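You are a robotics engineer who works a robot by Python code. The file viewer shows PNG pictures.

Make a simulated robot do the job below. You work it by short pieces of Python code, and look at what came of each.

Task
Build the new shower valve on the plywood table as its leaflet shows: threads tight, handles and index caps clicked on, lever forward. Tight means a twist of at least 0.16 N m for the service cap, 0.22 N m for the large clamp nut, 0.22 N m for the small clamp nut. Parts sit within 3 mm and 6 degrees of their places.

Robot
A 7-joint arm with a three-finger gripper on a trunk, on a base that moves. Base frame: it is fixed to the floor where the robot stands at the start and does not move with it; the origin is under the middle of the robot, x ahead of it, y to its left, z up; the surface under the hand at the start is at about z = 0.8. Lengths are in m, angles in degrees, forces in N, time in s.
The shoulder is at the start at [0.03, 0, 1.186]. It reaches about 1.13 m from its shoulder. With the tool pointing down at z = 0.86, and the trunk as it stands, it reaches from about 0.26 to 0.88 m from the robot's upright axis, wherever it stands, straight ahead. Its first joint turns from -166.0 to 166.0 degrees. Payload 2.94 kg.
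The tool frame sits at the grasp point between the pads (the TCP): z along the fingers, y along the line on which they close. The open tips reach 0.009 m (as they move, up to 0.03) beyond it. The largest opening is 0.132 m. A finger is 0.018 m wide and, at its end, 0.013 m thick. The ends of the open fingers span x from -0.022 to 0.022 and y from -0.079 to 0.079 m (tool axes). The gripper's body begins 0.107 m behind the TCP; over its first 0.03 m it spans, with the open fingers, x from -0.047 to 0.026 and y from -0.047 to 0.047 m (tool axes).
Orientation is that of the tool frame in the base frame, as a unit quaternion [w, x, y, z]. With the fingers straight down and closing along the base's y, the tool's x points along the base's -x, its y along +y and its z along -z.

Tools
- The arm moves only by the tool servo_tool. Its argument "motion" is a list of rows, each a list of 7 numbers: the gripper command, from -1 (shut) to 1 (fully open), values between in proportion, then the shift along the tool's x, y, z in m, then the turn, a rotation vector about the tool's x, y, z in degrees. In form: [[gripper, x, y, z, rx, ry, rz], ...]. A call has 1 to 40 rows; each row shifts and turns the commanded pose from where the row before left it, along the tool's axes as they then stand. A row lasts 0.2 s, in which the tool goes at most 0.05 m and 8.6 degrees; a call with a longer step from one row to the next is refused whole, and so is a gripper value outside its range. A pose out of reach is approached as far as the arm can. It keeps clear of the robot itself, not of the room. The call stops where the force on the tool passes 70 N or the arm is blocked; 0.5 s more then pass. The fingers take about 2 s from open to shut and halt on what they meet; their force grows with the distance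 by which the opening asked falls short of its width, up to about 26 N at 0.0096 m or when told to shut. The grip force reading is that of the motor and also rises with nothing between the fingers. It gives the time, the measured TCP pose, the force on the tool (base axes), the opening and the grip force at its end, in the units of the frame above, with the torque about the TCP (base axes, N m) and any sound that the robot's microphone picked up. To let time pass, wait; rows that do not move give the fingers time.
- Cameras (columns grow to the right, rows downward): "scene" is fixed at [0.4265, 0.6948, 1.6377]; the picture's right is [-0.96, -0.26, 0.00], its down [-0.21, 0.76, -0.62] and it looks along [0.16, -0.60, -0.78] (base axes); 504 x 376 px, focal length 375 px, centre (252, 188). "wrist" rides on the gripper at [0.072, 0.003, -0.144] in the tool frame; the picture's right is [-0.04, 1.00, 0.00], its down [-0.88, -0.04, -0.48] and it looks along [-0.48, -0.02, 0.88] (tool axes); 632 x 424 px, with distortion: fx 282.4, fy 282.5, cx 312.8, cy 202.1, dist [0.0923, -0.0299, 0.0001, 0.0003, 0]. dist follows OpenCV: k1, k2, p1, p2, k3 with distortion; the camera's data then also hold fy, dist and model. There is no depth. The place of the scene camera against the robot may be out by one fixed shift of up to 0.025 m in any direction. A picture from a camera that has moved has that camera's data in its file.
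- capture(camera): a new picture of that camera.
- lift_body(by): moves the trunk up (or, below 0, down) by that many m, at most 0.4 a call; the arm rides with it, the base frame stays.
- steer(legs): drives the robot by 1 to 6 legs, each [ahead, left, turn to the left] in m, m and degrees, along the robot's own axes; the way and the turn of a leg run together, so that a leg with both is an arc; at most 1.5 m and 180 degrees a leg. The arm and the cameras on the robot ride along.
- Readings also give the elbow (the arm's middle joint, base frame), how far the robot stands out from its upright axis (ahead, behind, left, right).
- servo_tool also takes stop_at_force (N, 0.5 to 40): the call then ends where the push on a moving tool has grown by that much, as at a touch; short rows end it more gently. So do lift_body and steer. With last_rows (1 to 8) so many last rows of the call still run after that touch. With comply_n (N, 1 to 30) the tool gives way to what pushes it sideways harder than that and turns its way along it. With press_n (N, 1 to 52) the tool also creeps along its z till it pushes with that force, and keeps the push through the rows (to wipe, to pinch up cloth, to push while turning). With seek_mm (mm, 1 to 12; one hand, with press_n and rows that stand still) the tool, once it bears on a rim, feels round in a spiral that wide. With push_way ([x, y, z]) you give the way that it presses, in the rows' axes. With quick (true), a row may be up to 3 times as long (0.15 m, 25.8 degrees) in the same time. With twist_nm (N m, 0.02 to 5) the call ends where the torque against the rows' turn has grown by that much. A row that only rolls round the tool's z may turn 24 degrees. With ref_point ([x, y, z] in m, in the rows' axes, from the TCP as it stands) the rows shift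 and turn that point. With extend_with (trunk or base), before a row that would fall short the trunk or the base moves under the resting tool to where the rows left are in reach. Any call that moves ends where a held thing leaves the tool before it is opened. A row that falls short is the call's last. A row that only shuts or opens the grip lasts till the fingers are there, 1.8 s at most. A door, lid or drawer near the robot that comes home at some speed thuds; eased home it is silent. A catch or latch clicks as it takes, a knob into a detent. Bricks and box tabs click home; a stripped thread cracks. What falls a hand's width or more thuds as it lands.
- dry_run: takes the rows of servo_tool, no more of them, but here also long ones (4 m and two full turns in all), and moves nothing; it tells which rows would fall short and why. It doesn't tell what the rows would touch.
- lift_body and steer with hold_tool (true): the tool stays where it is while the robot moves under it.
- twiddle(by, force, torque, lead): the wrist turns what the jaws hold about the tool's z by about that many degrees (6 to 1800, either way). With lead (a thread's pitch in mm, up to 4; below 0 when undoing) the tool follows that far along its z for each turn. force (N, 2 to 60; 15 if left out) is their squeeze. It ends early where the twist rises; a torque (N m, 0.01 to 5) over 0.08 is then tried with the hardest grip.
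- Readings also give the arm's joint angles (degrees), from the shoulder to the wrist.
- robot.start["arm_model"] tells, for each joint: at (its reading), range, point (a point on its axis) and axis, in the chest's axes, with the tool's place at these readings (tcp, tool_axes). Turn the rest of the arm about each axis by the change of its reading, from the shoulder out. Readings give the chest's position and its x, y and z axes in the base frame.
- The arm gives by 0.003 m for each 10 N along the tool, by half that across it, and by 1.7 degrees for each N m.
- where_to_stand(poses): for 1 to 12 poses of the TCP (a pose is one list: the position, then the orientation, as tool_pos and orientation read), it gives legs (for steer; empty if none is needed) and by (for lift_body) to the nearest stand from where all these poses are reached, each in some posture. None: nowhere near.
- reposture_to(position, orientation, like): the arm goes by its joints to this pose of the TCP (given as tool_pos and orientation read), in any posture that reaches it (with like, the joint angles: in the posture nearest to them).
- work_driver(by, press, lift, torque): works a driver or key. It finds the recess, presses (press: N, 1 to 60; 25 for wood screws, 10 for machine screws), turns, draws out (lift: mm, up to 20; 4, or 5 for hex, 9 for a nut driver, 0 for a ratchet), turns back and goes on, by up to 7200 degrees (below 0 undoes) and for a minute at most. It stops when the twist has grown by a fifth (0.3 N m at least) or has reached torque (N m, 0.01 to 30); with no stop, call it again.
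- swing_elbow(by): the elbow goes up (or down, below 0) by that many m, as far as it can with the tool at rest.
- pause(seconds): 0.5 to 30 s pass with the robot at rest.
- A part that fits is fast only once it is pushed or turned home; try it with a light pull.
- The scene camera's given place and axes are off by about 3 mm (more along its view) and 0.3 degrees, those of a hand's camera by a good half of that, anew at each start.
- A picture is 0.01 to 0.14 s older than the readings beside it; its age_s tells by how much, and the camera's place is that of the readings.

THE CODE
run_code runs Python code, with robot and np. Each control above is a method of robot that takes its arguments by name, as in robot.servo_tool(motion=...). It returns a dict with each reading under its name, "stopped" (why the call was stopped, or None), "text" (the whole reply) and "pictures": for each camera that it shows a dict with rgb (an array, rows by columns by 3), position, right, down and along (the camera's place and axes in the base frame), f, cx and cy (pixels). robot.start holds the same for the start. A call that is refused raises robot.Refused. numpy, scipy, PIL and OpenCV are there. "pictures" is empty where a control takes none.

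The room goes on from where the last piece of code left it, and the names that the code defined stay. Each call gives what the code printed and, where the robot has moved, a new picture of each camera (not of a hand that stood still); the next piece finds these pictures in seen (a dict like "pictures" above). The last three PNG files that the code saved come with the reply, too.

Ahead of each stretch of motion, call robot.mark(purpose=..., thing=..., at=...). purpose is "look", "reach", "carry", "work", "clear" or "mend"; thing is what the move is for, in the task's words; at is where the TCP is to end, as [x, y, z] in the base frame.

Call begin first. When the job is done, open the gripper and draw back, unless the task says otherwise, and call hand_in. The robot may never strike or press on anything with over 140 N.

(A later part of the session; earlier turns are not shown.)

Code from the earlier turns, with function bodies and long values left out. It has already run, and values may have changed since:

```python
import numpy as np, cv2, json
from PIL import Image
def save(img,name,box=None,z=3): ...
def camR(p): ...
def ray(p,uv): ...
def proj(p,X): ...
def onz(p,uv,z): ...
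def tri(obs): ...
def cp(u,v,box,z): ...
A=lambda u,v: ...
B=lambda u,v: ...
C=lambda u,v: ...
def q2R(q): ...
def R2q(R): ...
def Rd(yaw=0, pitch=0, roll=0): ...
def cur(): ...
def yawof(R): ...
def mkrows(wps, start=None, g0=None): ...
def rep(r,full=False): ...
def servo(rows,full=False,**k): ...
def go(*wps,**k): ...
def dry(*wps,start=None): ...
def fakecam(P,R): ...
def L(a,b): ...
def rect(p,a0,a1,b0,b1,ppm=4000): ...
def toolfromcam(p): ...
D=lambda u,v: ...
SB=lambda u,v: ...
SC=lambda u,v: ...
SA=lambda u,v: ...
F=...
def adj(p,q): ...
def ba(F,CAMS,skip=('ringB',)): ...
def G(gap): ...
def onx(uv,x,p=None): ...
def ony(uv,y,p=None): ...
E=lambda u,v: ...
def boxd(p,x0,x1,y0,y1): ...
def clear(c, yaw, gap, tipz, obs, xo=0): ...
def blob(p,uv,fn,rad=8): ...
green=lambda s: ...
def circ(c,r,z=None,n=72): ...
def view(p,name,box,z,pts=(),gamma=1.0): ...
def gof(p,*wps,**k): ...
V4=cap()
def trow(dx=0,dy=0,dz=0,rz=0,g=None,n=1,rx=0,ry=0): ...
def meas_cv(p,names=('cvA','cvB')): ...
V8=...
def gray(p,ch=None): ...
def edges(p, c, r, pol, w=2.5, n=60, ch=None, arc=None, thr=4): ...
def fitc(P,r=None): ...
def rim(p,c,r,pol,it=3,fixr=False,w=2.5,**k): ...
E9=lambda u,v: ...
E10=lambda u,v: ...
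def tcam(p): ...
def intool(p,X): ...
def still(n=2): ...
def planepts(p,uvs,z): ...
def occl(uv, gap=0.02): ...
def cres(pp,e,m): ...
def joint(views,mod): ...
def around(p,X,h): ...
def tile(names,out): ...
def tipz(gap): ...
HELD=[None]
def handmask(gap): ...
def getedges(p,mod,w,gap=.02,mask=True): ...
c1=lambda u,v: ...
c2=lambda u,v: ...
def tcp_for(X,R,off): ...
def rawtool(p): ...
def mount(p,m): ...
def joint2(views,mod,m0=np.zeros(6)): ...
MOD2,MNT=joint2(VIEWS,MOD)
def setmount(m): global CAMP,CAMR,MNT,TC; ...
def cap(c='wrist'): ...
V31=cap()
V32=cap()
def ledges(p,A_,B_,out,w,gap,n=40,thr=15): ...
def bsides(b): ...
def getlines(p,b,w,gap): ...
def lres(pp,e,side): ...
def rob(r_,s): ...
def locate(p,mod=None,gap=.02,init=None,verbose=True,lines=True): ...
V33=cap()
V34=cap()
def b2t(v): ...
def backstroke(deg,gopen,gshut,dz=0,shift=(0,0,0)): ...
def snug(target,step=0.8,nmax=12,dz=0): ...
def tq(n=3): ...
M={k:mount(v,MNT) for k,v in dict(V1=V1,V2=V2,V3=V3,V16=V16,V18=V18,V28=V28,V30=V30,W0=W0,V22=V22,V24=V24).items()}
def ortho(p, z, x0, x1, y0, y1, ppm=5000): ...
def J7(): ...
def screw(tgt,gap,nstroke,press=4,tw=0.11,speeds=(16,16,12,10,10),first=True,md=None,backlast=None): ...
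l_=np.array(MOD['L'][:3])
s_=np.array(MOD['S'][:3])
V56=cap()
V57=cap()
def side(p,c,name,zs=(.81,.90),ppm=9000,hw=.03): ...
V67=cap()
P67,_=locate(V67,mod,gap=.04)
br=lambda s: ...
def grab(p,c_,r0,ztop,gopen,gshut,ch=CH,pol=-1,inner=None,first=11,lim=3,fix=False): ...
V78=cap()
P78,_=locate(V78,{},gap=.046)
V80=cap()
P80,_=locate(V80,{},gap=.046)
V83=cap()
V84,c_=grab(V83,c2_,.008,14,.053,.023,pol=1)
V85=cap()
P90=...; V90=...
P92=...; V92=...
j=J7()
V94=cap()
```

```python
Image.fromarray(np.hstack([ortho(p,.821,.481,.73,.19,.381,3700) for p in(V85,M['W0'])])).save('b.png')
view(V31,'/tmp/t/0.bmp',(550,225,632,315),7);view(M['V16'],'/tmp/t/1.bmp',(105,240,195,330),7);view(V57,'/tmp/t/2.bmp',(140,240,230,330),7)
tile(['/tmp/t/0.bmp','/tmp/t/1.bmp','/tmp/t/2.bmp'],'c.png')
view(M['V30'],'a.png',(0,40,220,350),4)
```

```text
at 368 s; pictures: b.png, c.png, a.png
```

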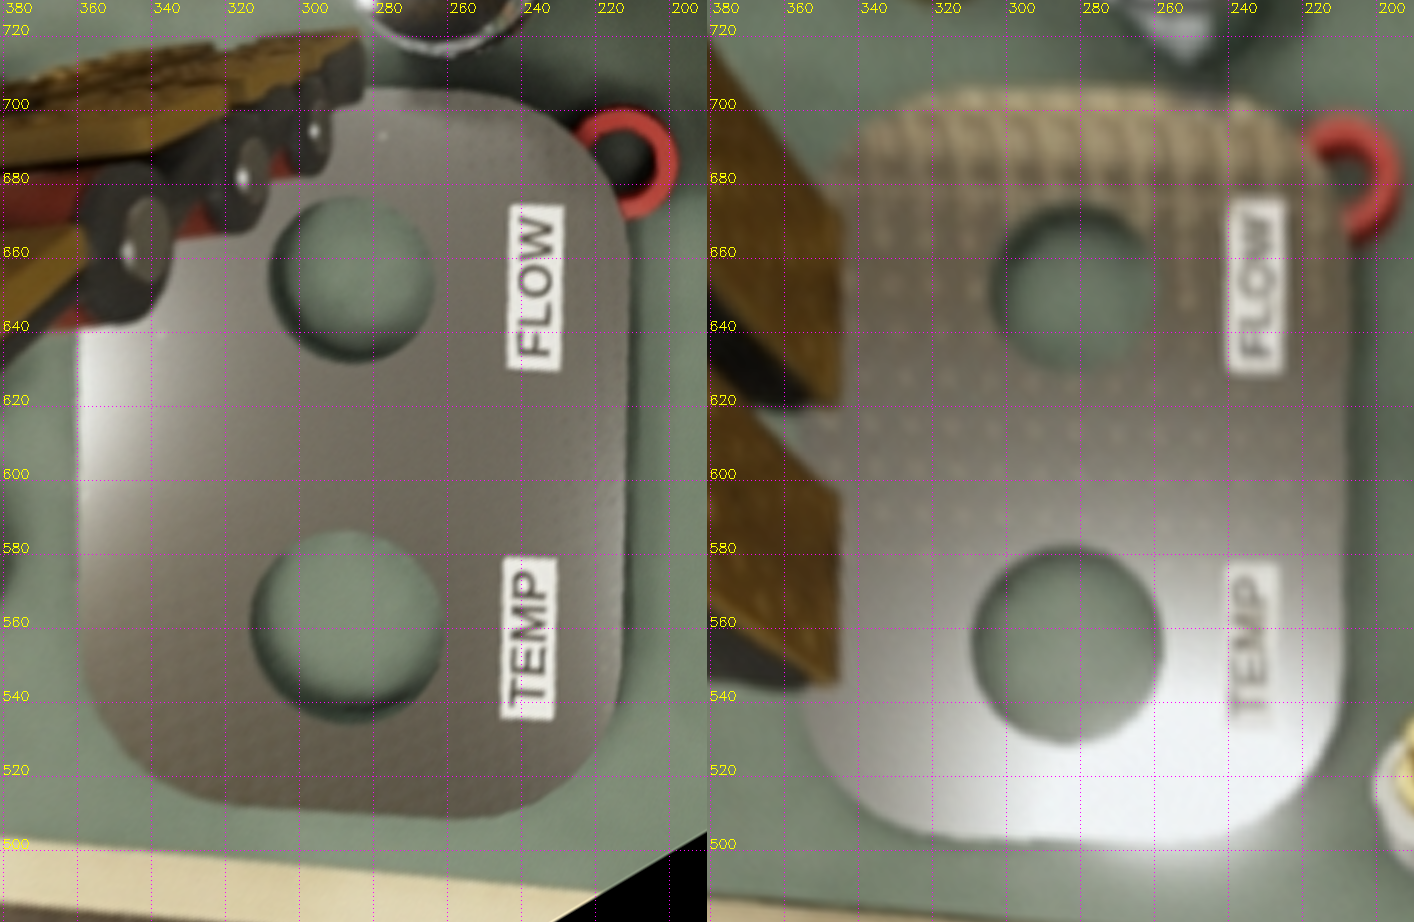

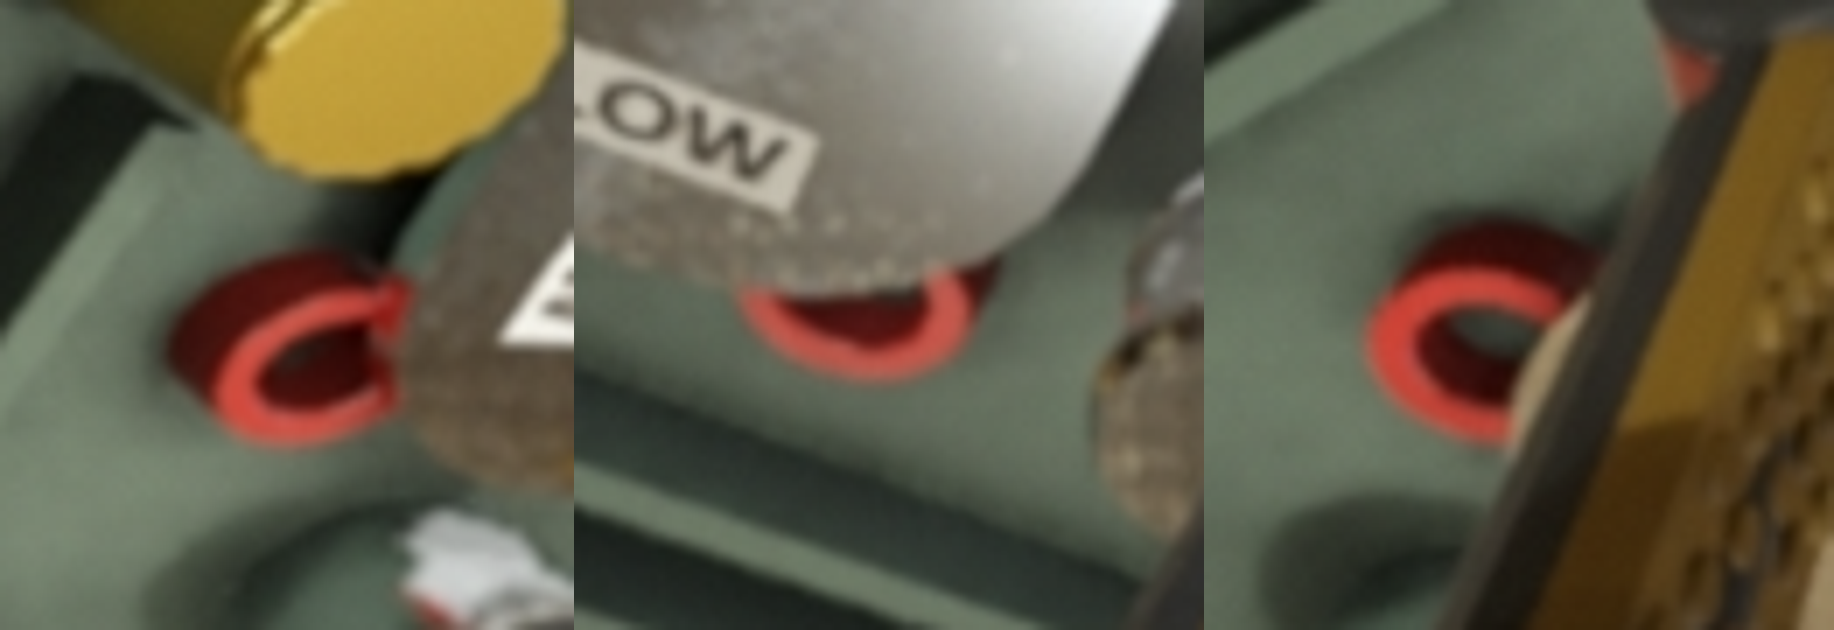

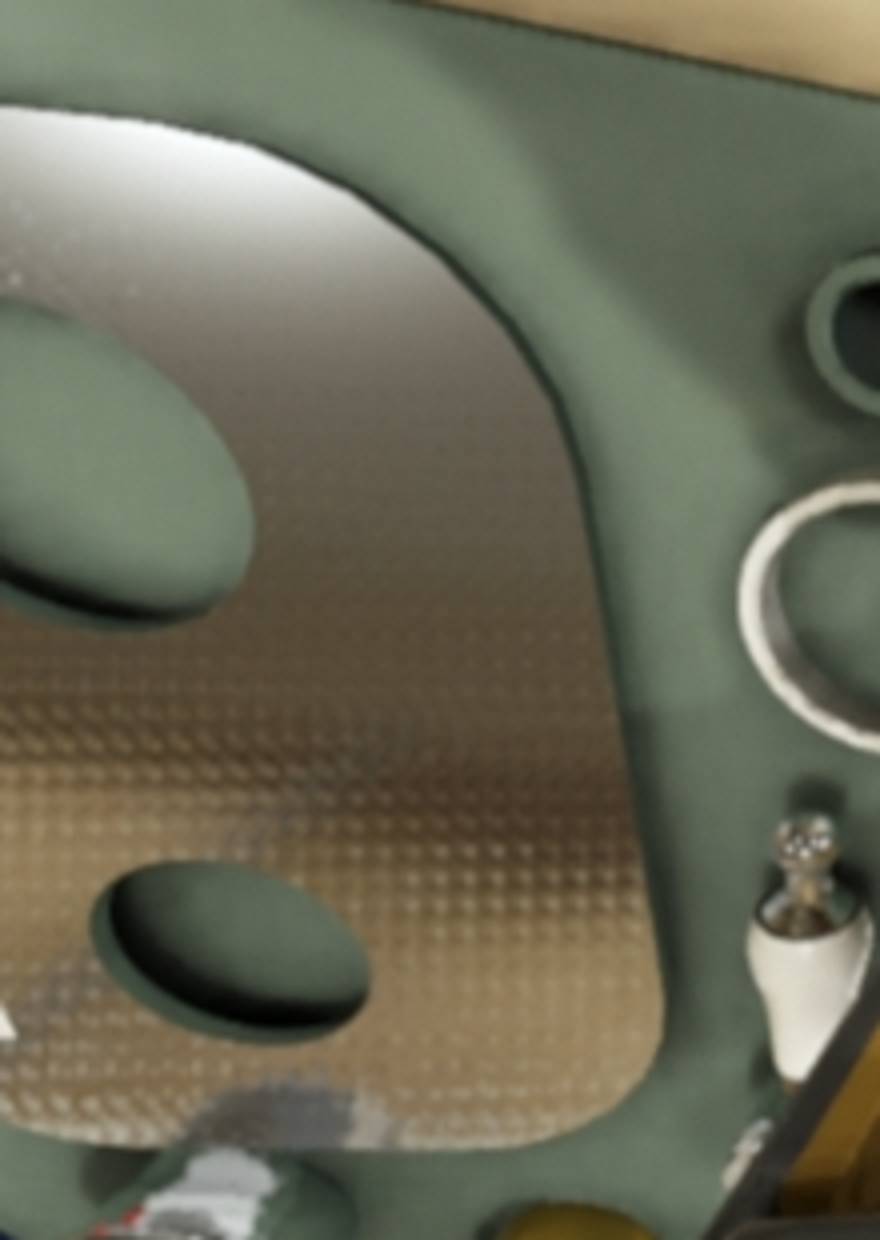

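```python
red=(1,-.6,-.4)
for p in(M['V22'],M['V24'],M['V1'],V85): print(rim(p,[.6845,.2105,.8225],.015,-1,w=6,ch=red,arc=[(-130,40)],fixr=True)[0::2],rim(p,[.6845,.2105,.8225],.0095,1,w=6,ch=red,arc=[(-130,40)])[:3])
from scipy.interpolate import splprep,splev
pts=np.array([(704.5,262),(703.5,248),(701,238.5),(697,229),(691.5,221.5),(686,216.5),(679,212.5),(670,209.3),(661,208.0),(651,207.6),(630,208.2)])
tck,_=splprep(pts.T,s=0);OUT=np.array(splev(np.linspace(0,1,200),tck)).T;rc=np.array([684,209.8])
def rclear(yaw,xo,gap):
    R=Rd(yaw).as_matrix()[:2,:2];P=(OUT-rc)@R;P[:,0]+=xo;g=gap/2
    return min(min(boxd(p,-9,9,-g-13,-g),boxd(p,-22,22,g,g+13)) for p in P)
for xo in(6,7,8,9,10):
    b=max((round(float(min(rclear(y,xo,35),rclear(y,xo,30))),1),y) for y in range(-100,-50,2));print(xo,b)
```

```text
(array([0.6843, 0.2098, 0.8225]), np.float64(0.13)) (array([0.6843, 0.2099, 0.8225]), np.float64(0.009112692674103594), np.float64(0.06))
(array([0.6846, 0.2098, 0.8225]), np.float64(0.07)) (array([0.6847, 0.2099, 0.8225]), np.float64(0.009171594203182672), np.float64(0.07))
(array([0.6835, 0.2091, 0.8225]), np.float64(0.19)) (array([0.683 , 0.2089, 0.8225]), np.float64(0.00859585933939951), np.float64(0.11))
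(array([0.6863, 0.2129, 0.8225]), np.float64(0.07)) (array([0.6861, 0.2132, 0.8225]), np.float64(0.009314806087117492), np.float64(0.09))
6 (0.0, -52)
7 (0.0, -52)
8 (0.9, -80)
9 (1.6, -80)
10 (2.3, -80)
at 368 s; pictures: none, as the robot has not moved
```

```python
rg=np.array([.6843,.2099,.8225]);Rr=Rd(-80);H=tcp_for([rg[0],rg[1],0],Rr,[10.5,0,0])
p,R=toolfromcam(V94)
robot.mark(purpose='reach',thing='red ring',at=[H[0],H[1],0.844])
r=gof(V94,(p+[0,0,.04],None,None,.02),(p+[0.003,0.004,.07],Rd(20),None,.025),([.62,0.0,.97],Rd(-30),G(.04),.04),([H[0]-.005,H[1]-.015,.925],Rd(-77),G(.036),.04),([H[0],H[1],.895],Rr,None,.02),([H[0],H[1],.868],None,None,.012),*still(3))
V95=cap();c_,rr_,e,n=rim(V95,rg,.015,-1,w=7,ch=red,arc=[(-130,40)],fixr=True);print(c_,rr_,e,n,intool(V95,c_))
def foot(p,gap,z,shift=(0,0)):
    T,R=toolfromcam(p);o=[]
    for sg,xw in((1,.022),(-1,.009)):
        P=[[x,sg*y,0] for x in np.linspace(-xw,xw,14) for y in(gap/2,gap/2+.013)]+[[x,sg*y,0] for x in(-xw,xw) for y in np.linspace(gap/2,gap/2+.013,6)]
        P=np.array(P)+[shift[0]/1000,shift[1]/1000,T[2]-z];o.append(T+R.apply(P))
    return o
d=intool(V95,c_)
view(V95,'a.png',(230,90,400,200),8,[circ(c_,.015)]+foot(V95,.036,.826,(d[0]-9.5,d[1])),gamma=.8)
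```

```text
t 373.6 p [0.6857 0.2013 0.8702] yaw -79.9 z [ 0.0031 -0.0026 -1.    ] F [-0.1, -0.1, 0.2] T [0.0, 0.01, 0.04] gap 0.036 0.1 J [-17.0, 38.1, 29.2, 68.5, -0.3, 43.7, 97.1] stop: None
    {'mean force': [-0.02, -0.02, 0.17], "joints allow a turn about the tool's z of": [70.0, -270.0]}
[0.6844 0.2113 0.8225] 0.015 0.06 28 [10.86  0.45 46.15]
at 374 s; pictures: scene, wrist, a.png
```

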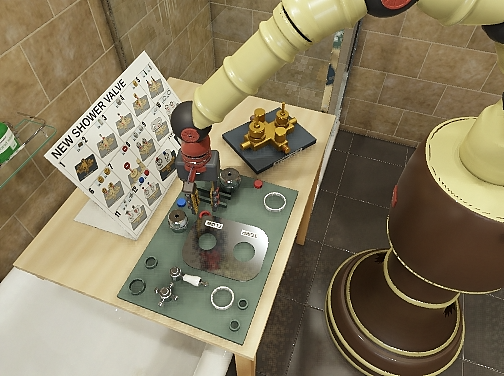

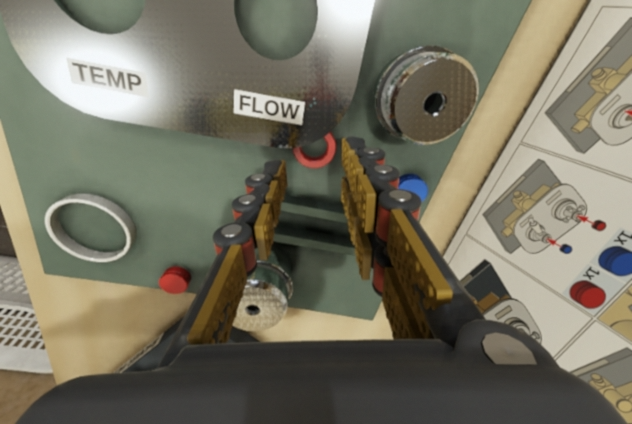

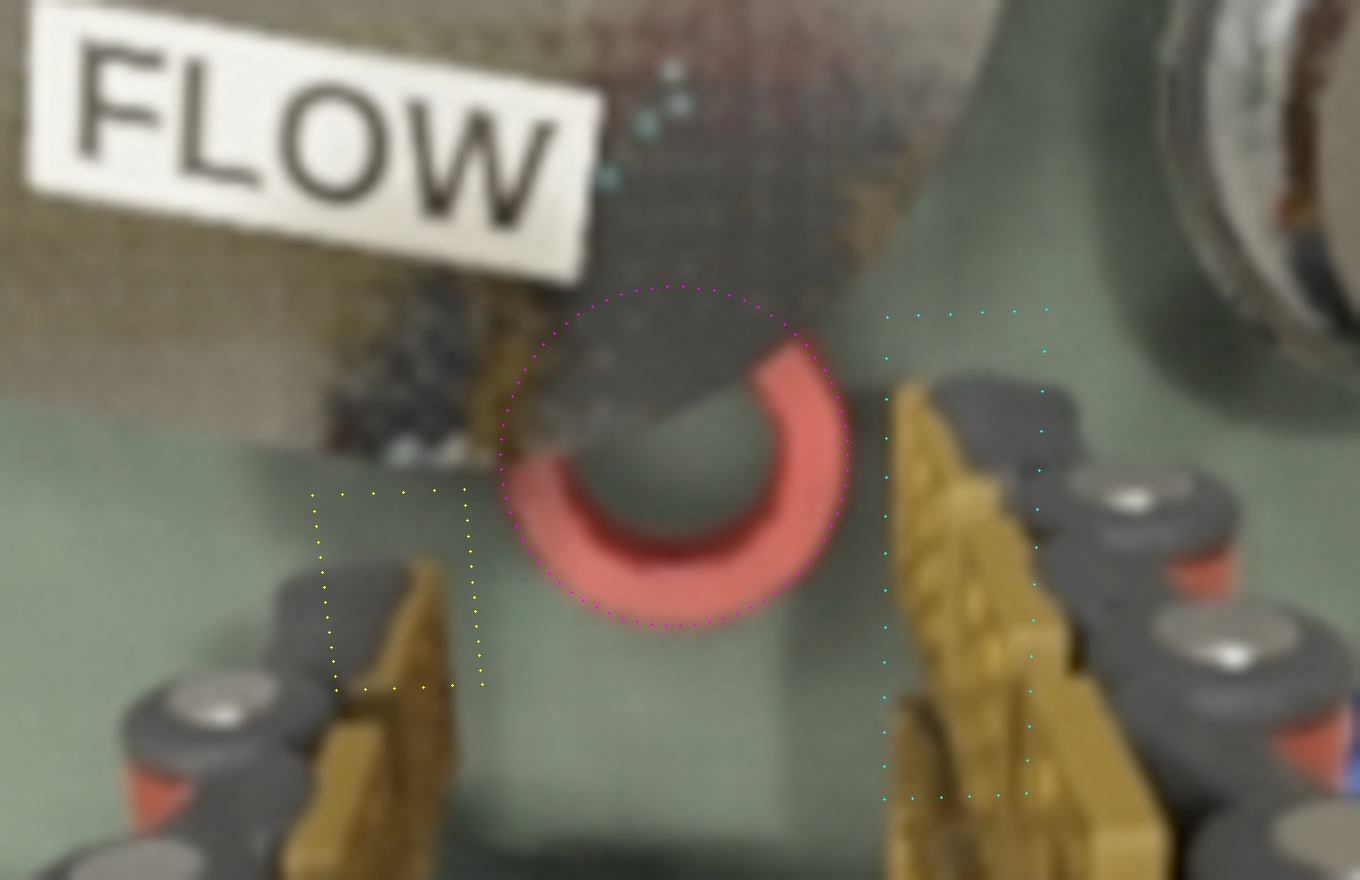

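```python
r=servo(trow(1.3,0.3,9,n=2)+trow(0,0,15.3,n=4)+trow(n=2),stop_at_force=3)
V96=cap();c_,rr_,e,n=rim(V96,c_,.015,-1,w=5,ch=red,arc=[(-130,40)],fixr=True);print(c_,rr_,e,n,intool(V96,c_))
view(V96,'a.png',(240,110,390,210),8,[circ(c_,.015)]+foot(V96,.036,.826),gamma=.8)
```

```text
t 375.3 p [0.6855 0.2009 0.8457] yaw -79.9 z [ 0.0031 -0.0026 -1.    ] F [-0.2, 0.0, 1.3] T [0.0, 0.0, 0.0] gap 0.036 0.0 J [-17.0, 40.2, 29.7, 67.5, -0.3, 42.0, 97.2] stop: None
    {'mean force': [0.07, -0.07, 0.17], "joints allow a turn about the tool's z of": [70.0, -270.0]}
[0.6837 0.2086 0.8225] 0.015 0.06 28 [ 9.64  0.1  22.95]
at 375 s; pictures: scene, wrist, a.png
```

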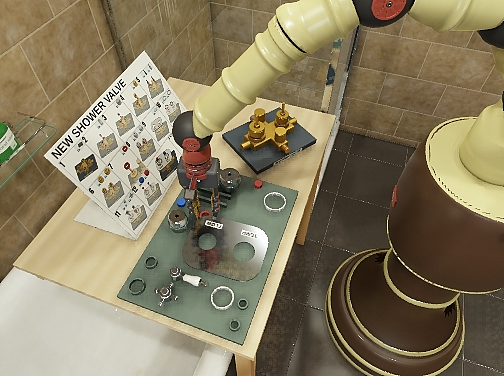

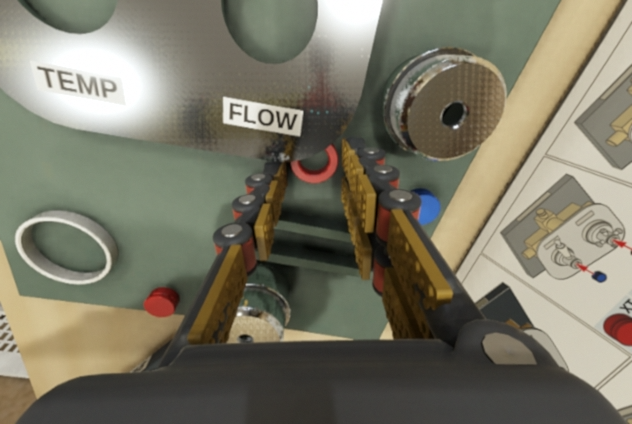

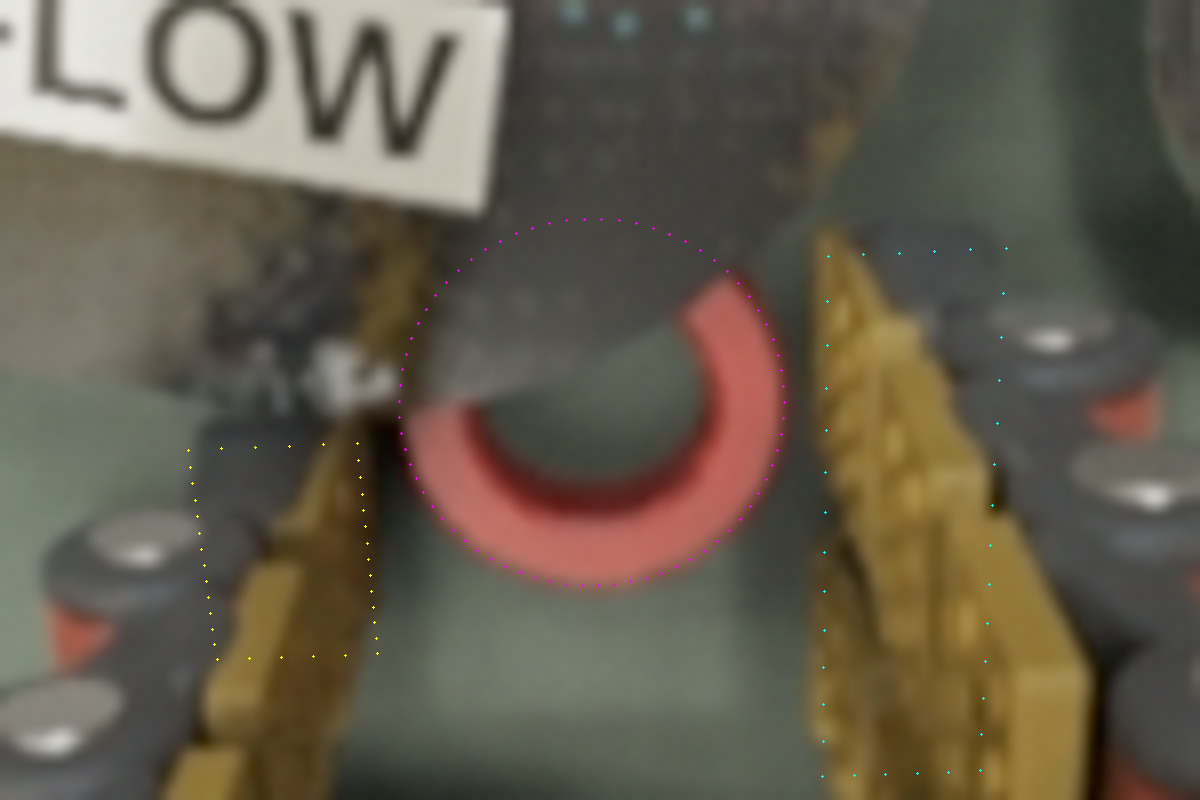

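```python
r=servo(trow(0.8,0,1.2)+trow(g=G(.024))+trow(g=G(.024)))
V97=cap();c_,rr_,e,n=rim(V97,c_,.015,-1,w=4,ch=red,arc=[(-130,40)],fixr=True);print(c_,rr_,e,n,intool(V97,c_))
if r['finger_gap']>.027:
    robot.mark(purpose='work',thing='red ring',at=[0.688,0.187,0.844])
    r=servo(trow(-14,2,0,n=5)+trow(n=2),stop_at_force=12,full=True)
    V98=cap();T,R=toolfromcam(V98);c_,rr_,e,n=rim(V98,T*[1,1,0]+R.apply([.009,0,0])+[0,0,.8225],.015,-1,w=5,ch=red,fixr=True);print(c_,rr_,e,n,intool(V98,c_))
    view(V98,'a.png',(240,110,390,210),7,[circ(c_,.015)],gamma=.8)
```

```text
t 376.4 p [0.6866 0.2014 0.8437] yaw -79.9 z [ 0.001   0.0044 -1.    ] F [1.0, -0.3, -1.0] T [-0.02, -0.02, -0.01] gap 0.0296 13.2 J [-16.9, 40.3, 29.7, 67.4, 0.4, 42.0, 96.6] stop: None
    {'mean force': [0.22, 0.19, -0.42], "joints allow a turn about the tool's z of": [70.0, -270.0]}
[0.6825 0.2101 0.8225] 0.015 0.28 28 [ 8.94 -0.63 21.35]
t 378.0 p [0.691  0.1881 0.8439] yaw -79.9 z [ 0.001   0.0044 -1.    ] F [-0.1, -0.3, 0.0] T [0.0, -0.03, 0.01] gap 0.0296 12.9 J [-15.7, 40.5, 29.7, 67.3, 0.4, 42.1, 95.4] stop: None
    {'mean force': [0.09, -0.04, 0.16], "joints allow a turn about the tool's z of": [70.0, -260.0]}
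t: 378.0
tool_pos: [0.691, 0.1881, 0.8439]
orientation: [-0.001, 0.642, 0.767, 0.002]
wrist_force: [-0.1, -0.3, 0.0]
mean force: [0.09, -0.04, 0.16]
ft_torque: [0.0, -0.03, 0.01]
finger_gap: 0.0296
grasp_force: 12.9
joint angles: [-15.7, 40.5, 29.7, 67.3, 0.4, 42.1, 95.4]
elbow: [0.3845, 0.1008, 1.3926]
joints allow a turn about the tool's z of: [70.0, -260.0]
trunk travel left (down, up): [-0.25, 0.29]
robot x, y, heading: [0.0021, 0.0008, -0.0]
stands out: [0.752, 0.27, 0.283, 0.27]
chest position: [0.0064, 0.0027, 1.1848]
chest axes: [[1.0, -0.0001, -0.006], [0.0, 1.0, -0.0025], [0.006, 0.0025, 1.0]]
[0.6896 0.1968 0.8225] 0.015 0.41 53 [ 9.12 -0.41 21.57]
at 378 s; pictures: scene, wrist, a.png
```

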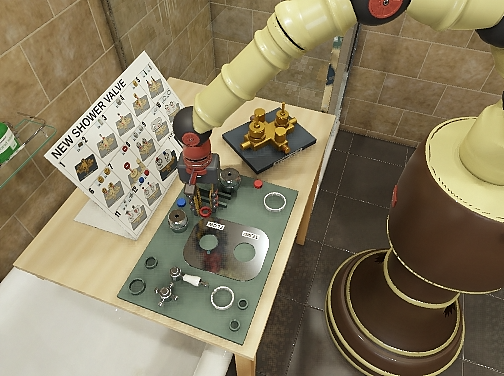

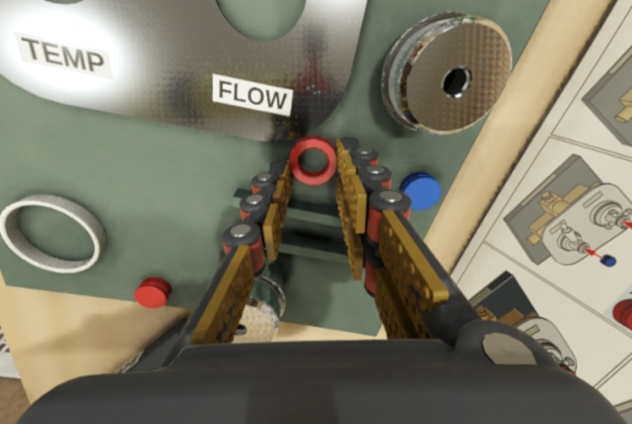

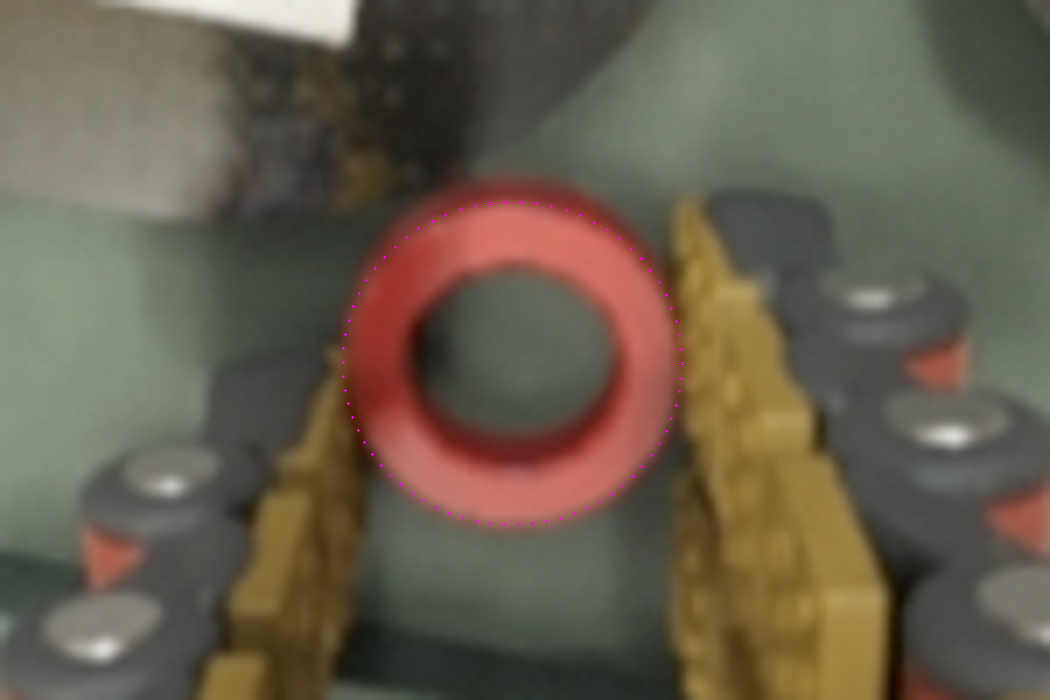

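```python
robot.mark(purpose='reach',thing='red ring',at=[0.6896,0.197,0.843])
r=servo(trow(g=G(.036))+trow(8.5,-0.3,0.3,n=2,g=G(.036))+trow(n=1,g=G(.036))+trow(g=G(.023))+trow(g=G(.023)))
V99=cap();c_,rr_,e,n=rim(V99,c_,.015,-1,w=5,ch=red,fixr=True);d0=intool(V99,c_);print(c_,rr_,e,n,d0)
if r['grasp_force']>8 and not r['stopped']:
    robot.mark(purpose='carry',thing='red ring',at=[l_[0],l_[1],0.917])
    r=servo(trow(0,0,-15,n=3)+trow(n=1))
    V100=cap();c2_,rr_,e,n=rim(tcam(V100),d0/1000,.015,-1,ch=red);print(c2_*1000,rr_,e,n)
    view(tcam(V100),'a.png',(240,110,395,245),5,[circ(c2_,.015),circ(c2_,.015,c2_[2]+.01),circ(c2_,.0092)],gamma=.8)
```

```text
t 380.3 p [0.6901 0.1964 0.8454] yaw -79.9 z [-0.0002  0.0028 -1.    ] F [0.2, -0.3, 0.5] T [0.02, 0.02, 0.0] gap 0.0292 14.9 J [-16.5, 40.7, 29.5, 67.1, 0.2, 42.5, 96.3] stop: None
    {'mean force': [-0.13, 0.28, -0.04], "joints allow a turn about the tool's z of": [70.0, -260.0]}
[0.6886 0.1963 0.8225] 0.015 0.41 55 [ 0.31  0.04 22.22]
t 381.3 p [0.6885 0.1966 0.8572] yaw -79.9 z [-0.0002  0.0028 -1.    ] F [-0.7, -0.2, 0.4] T [-0.01, 0.02, 0.04] gap 0.0292 13.9 J [-16.5, 39.4, 29.2, 67.6, 0.2, 43.5, 96.2] stop: None
    {"joints allow a turn about the tool's z of": [70.0, -260.0]}
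[-0.1077  0.0598 22.22  ] 0.014738177643981231 0.32 47
at 381 s; pictures: scene, wrist, a.png
```

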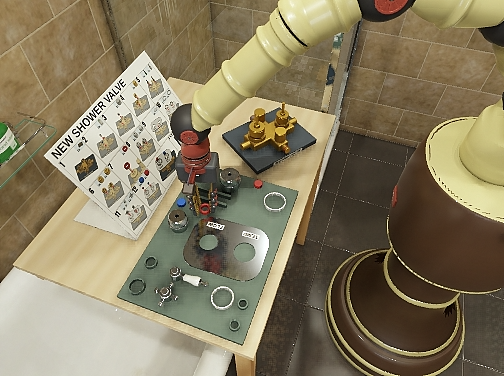

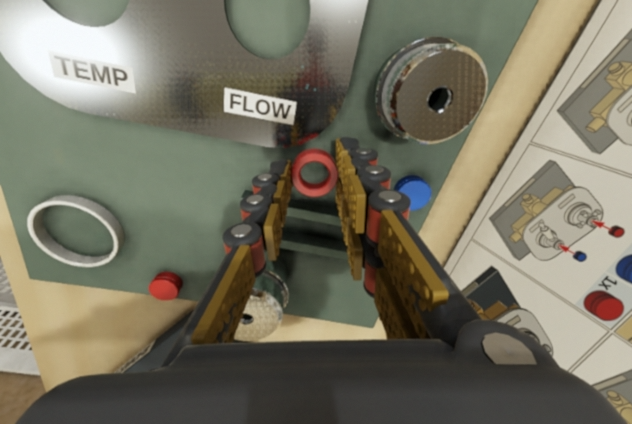

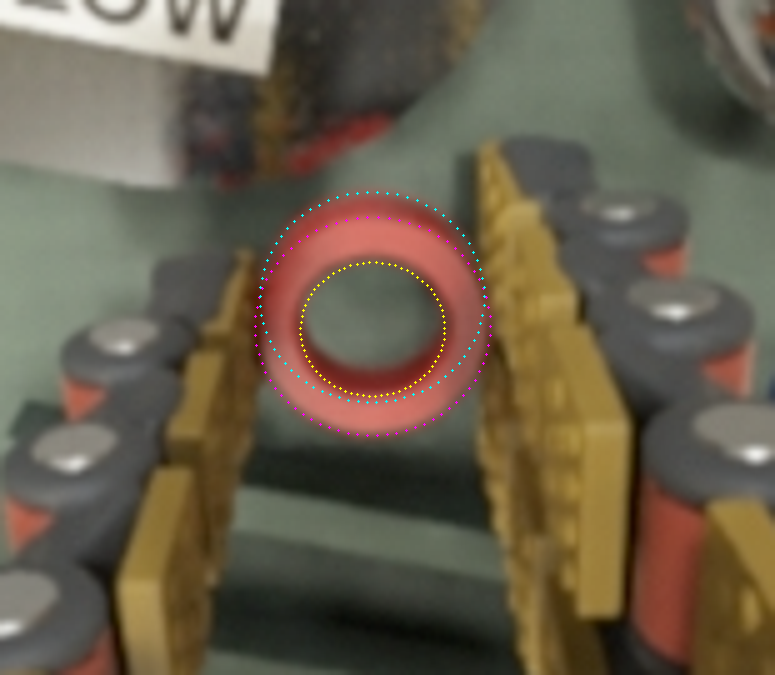

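```python
HELD[0]=(.015,.022,.032);off=np.array([0,0,32.]);Rb=Rd(-65);H=tcp_for([l_[0],l_[1],.938],Rb,off)
p,R=toolfromcam(V100)
r=gof(V100,(p+[0,0,.025],None,None,.013),(p+[-.008,-.03,.075],Rd(-78),None,.028),(H+[.01,.04,.008],Rd(-67),None,.04),(H+[0,0,.006],Rb,None,.02),(H,None,None,.01),*still(3))
if not r['stopped']:
    V101=cap();P101,_=locate(V101,{},gap=.029);d=intool(P101,[l_[0],l_[1],.894]);print(d)
    if np.hypot(d[0],d[1])<4:
        r=servo(trow((d[0]-off[0])*.85,(d[1]-off[1])*.85,7,n=1)+trow(0,0,d[2]-7-35,n=5)+trow(n=2),stop_at_force=3)
        V102=cap();P102,_=locate(V102,{},gap=.029);d=intool(P102,[l_[0],l_[1],.894]);print(d)
        T,R=toolfromcam(P102)
        view(P102,'b.png',(255,115,380,230),8,[circ(l_,.0086,.894),circ(l_,.0043,.9285),T+R.apply(circ(off/1000,.015,.022)),circ(l_,.023,.885)],gamma=.8)
```

```text
t 385.6 p [ 0.6213 -0.0859  0.9677] yaw -65.5 z [ 0.0072  0.0001 -1.    ] F [-0.8, -0.5, -0.2] T [0.03, 0.0, 0.0] gap 0.0292 14.2 J [8.5, 18.9, 32.0, 84.8, 0.3, 43.6, 56.8] stop: None
    {'mean force': [0.12, -0.03, -0.32], "joints allow a turn about the tool's z of": [110.0, -230.0]}
loc [ 0.58 -2.05 -0.2  -0.05 -0.02 -0.07] {0: 39, 1: 25, 2: 37} rms 0.14
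[-1.12  0.94 73.89]
t 387.9 p [ 0.6229 -0.0868  0.9282] yaw -65.5 z [ 0.0055  0.0012 -1.    ] F [-0.6, 0.3, -0.3] T [-0.02, 0.02, 0.01] gap 0.0292 13.6 J [8.5, 21.7, 33.5, 84.0, 0.3, 40.1, 56.8] stop: None
    {'mean force': [0.33, 0.08, -0.05], "joints allow a turn about the tool's z of": [110.0, -230.0]}
loc [-0.15  0.01  0.25 -0.02  0.02 -0.  ] {0: 38, 1: 19, 2: 35} rms 0.14
[-1.16  0.14 35.36]
at 388 s; pictures: scene, wrist, b.png
```

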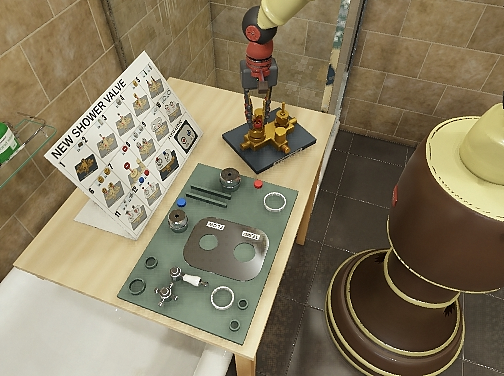

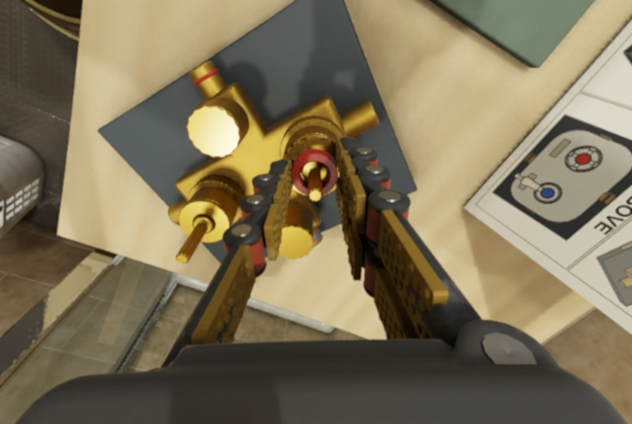

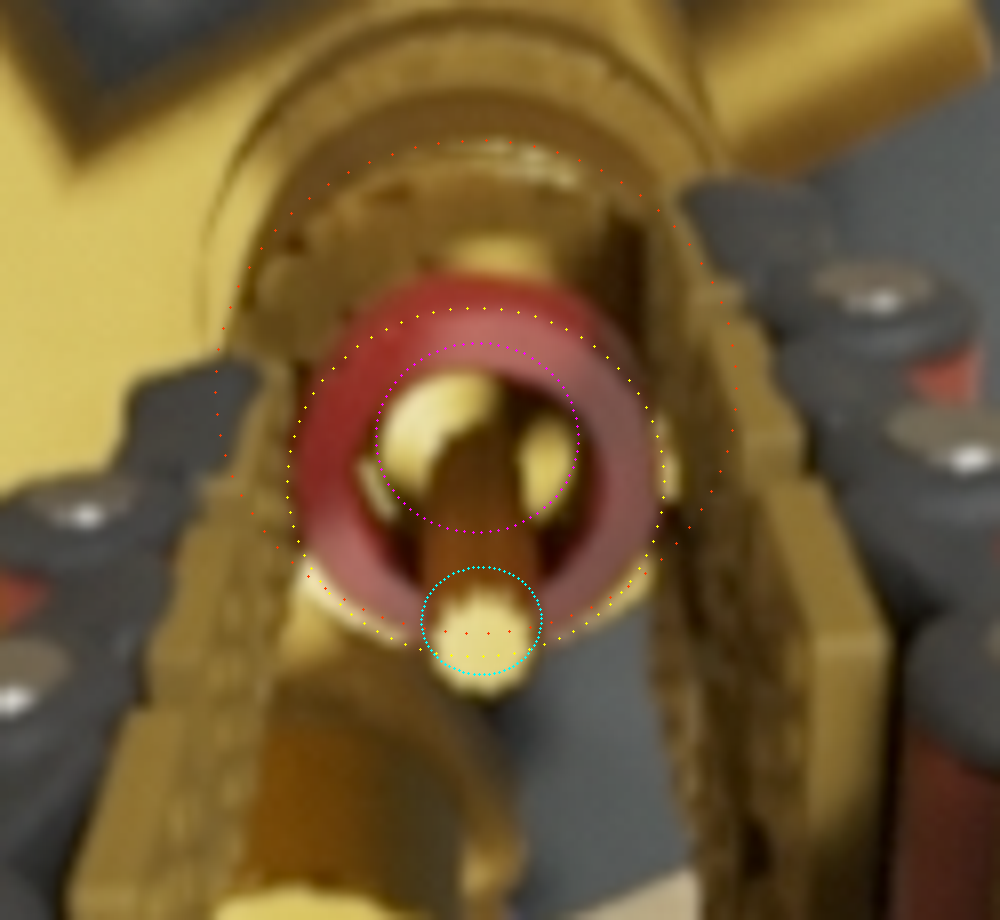

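```python
r=servo(trow(-1.2,0.1,0.5)+trow(0,0,17,n=7),stop_at_force=5)
V103=cap();P103,_=locate(V103,{},gap=.029);print(intool(P103,[l_[0],l_[1],.885]),toolfromcam(P103)[0])
view(P103,'b.png',(255,115,380,230),7,[circ(l_,.0086,.894),circ(l_,.0043,.9285),circ(l_,.023,.885)],gamma=.8)
```

```text
t 389.9 p [ 0.6225 -0.0879  0.9209] yaw -65.5 z [ 0.0083  0.0018 -1.    ] F [-0.5, 0.4, 0.1] T [0.01, -0.02, -0.02] gap 0.0292 13.8 J [8.7, 22.6, 33.8, 83.7, 0.3, 39.3, 56.6] stop: stopped in row 8: the force on the tool changed by as much as was asked; the commanded pose now lies on the row's line, as far along as the tool got
    {"joints allow a turn about the tool's z of": [110.0, -220.0], 'stopped in row 8': "the force on the tool changed by as much as was asked; the commanded pose now lies on the row's line, as far along as the tool got"}
loc [ 0.14 -0.26 -0.2  -0.   -0.02 -0.  ] {0: 37, 1: 18, 2: 32} rms 0.11
[ 1.18  0.24 35.23] [ 0.6228 -0.0895  0.9202]
at 390 s; pictures: scene, wrist, b.png
```

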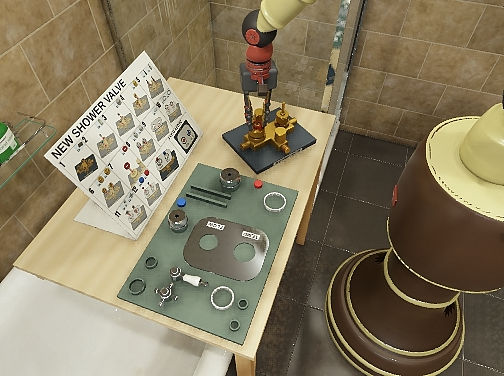

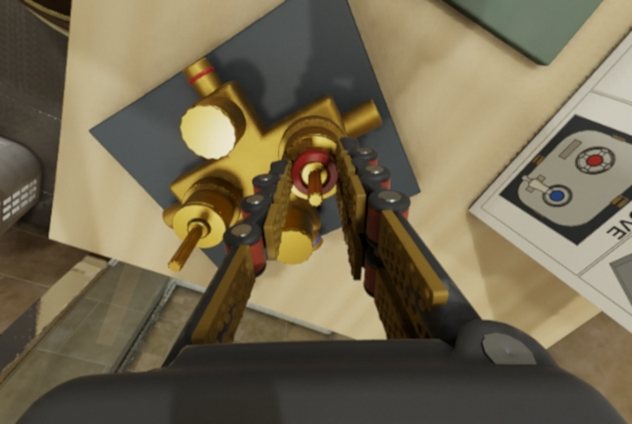

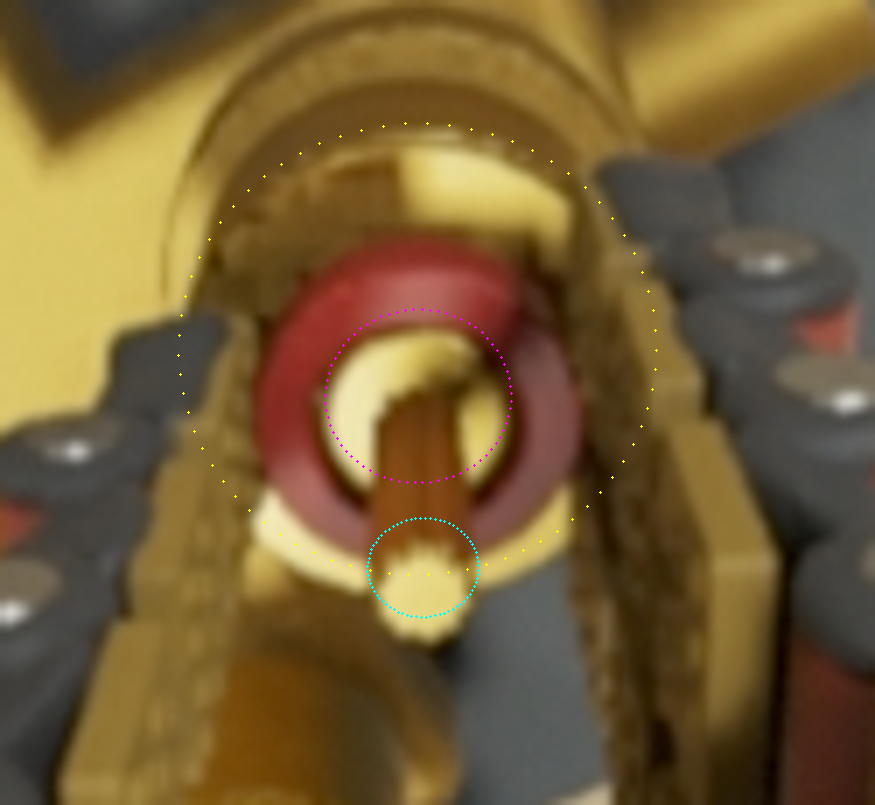

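```python
r=servo(trow(0,0,5,n=4),stop_at_force=10)
V104=cap();P104,_=locate(V104,{},gap=.029);print(intool(P104,[l_[0],l_[1],.885]),toolfromcam(P104)[0])
c2_,rr_,e,n=rim(tcam(V104),[0,0,.022],.015,-1,ch=red,fixr=True);print(c2_*1000,rr_,e,n)
```

```text
t 390.9 p [ 0.6223 -0.0879  0.9208] yaw -65.5 z [ 0.0094  0.0035 -0.9999] F [-0.4, 0.9, 8.8] T [0.05, 0.07, 0.01] gap 0.0292 13.5 J [8.7, 22.7, 33.8, 83.5, 0.4, 39.2, 56.5] stop: None
    {"joints allow a turn about the tool's z of": [110.0, -220.0]}
loc [-0.51 -0.55  0.03 -0.02  0.02 -0.02] {0: 37, 1: 18, 2: 33} rms 0.14
[ 0.89  0.35 35.  ] [ 0.6225 -0.0892  0.92  ]
[ 0.4064  0.4456 22.    ] 0.015 0.4 32
at 391 s; pictures: scene, wrist
```

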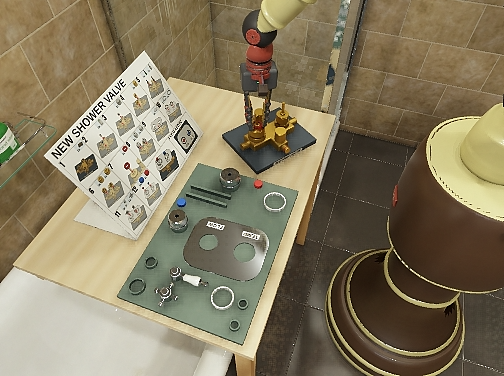

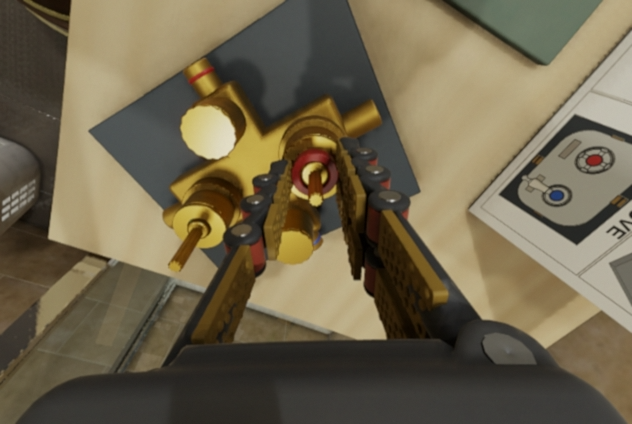

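```python
P94,_=locate(V94,{},gap=.047)
obsL=[(P104,blob(V104,[316,200],br,6)),(P102,blob(V102,[315,195],br,6)),(P92,blob(V92,[109,209],br,6)),(P90,blob(V90,[126,202],br,6)),(P67,blob(V67,[314,214],br,7))]
print(tri(obsL));print([o[1].round(1) for o in obsL])
obsS=[(P104,np.array([175.,266.])),(P92,blob(V92,[315,214],br,6)),(P90,blob(V90,[317,207],br,6)),(P80,blob(V80,[501,238],br,6)),(P78,blob(V78,[443,179],br,5))]
print(tri(obsS))
print(tri([(V57,np.array([19.5,198.])),(V33,np.array([200.,65.])),(V34,np.array([186.,74.])),(V56,np.array([50.,180.])),(M['V1'],F['slL']['V1'])]))
print(tri([(V83,np.array([338.,49.])),(V84,np.array([346.,49.])),(V96,np.array([454.,116.])),(V95,np.array([434.5,102.5])),(M['V2'],F['slS']['V2'])]))
sL=np.array([.6535,.0868,.859]);sS=np.array([.7405,.2535,.859])
Image.fromarray(np.hstack([side(p,sL,'',(.78,.89),5500,.04) for p in(V56,V31,V32,V80)])).save('a.png')
Image.fromarray(np.hstack([side(p,sS,'',(.78,.89),5500,.04) for p in(V96,mount(V4,MNT),V31,mount(V8,MNT))])).save('b.png')
```

```text
loc [-0.62  0.68  0.61  0.03 -0.02 -0.  ] {0: 9, 1: 37, 2: 29, 3: 17} rms 0.11
(array([ 0.6226, -0.0887,  0.9309]), [0.15, 0.28, 0.47, 0.54, 1.07])
[array([315. , 199.6]), array([314.4, 195. ]), array([109.4, 208.2]), array([126. , 201.8]), array([314.1, 213.7])]
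(array([ 0.5613, -0.1622,  0.9308]), [1.75, 0.84, 0.48, 2.29, 0.03])
(array([0.6524, 0.0878, 0.8611]), [1.38, 2.37, 2.6, 1.79, 0.67])
(array([0.7398, 0.2533, 0.8597]), [1.74, 5.64, 6.52, 1.85, 1.57])
at 391 s; pictures: a.png, b.png
```

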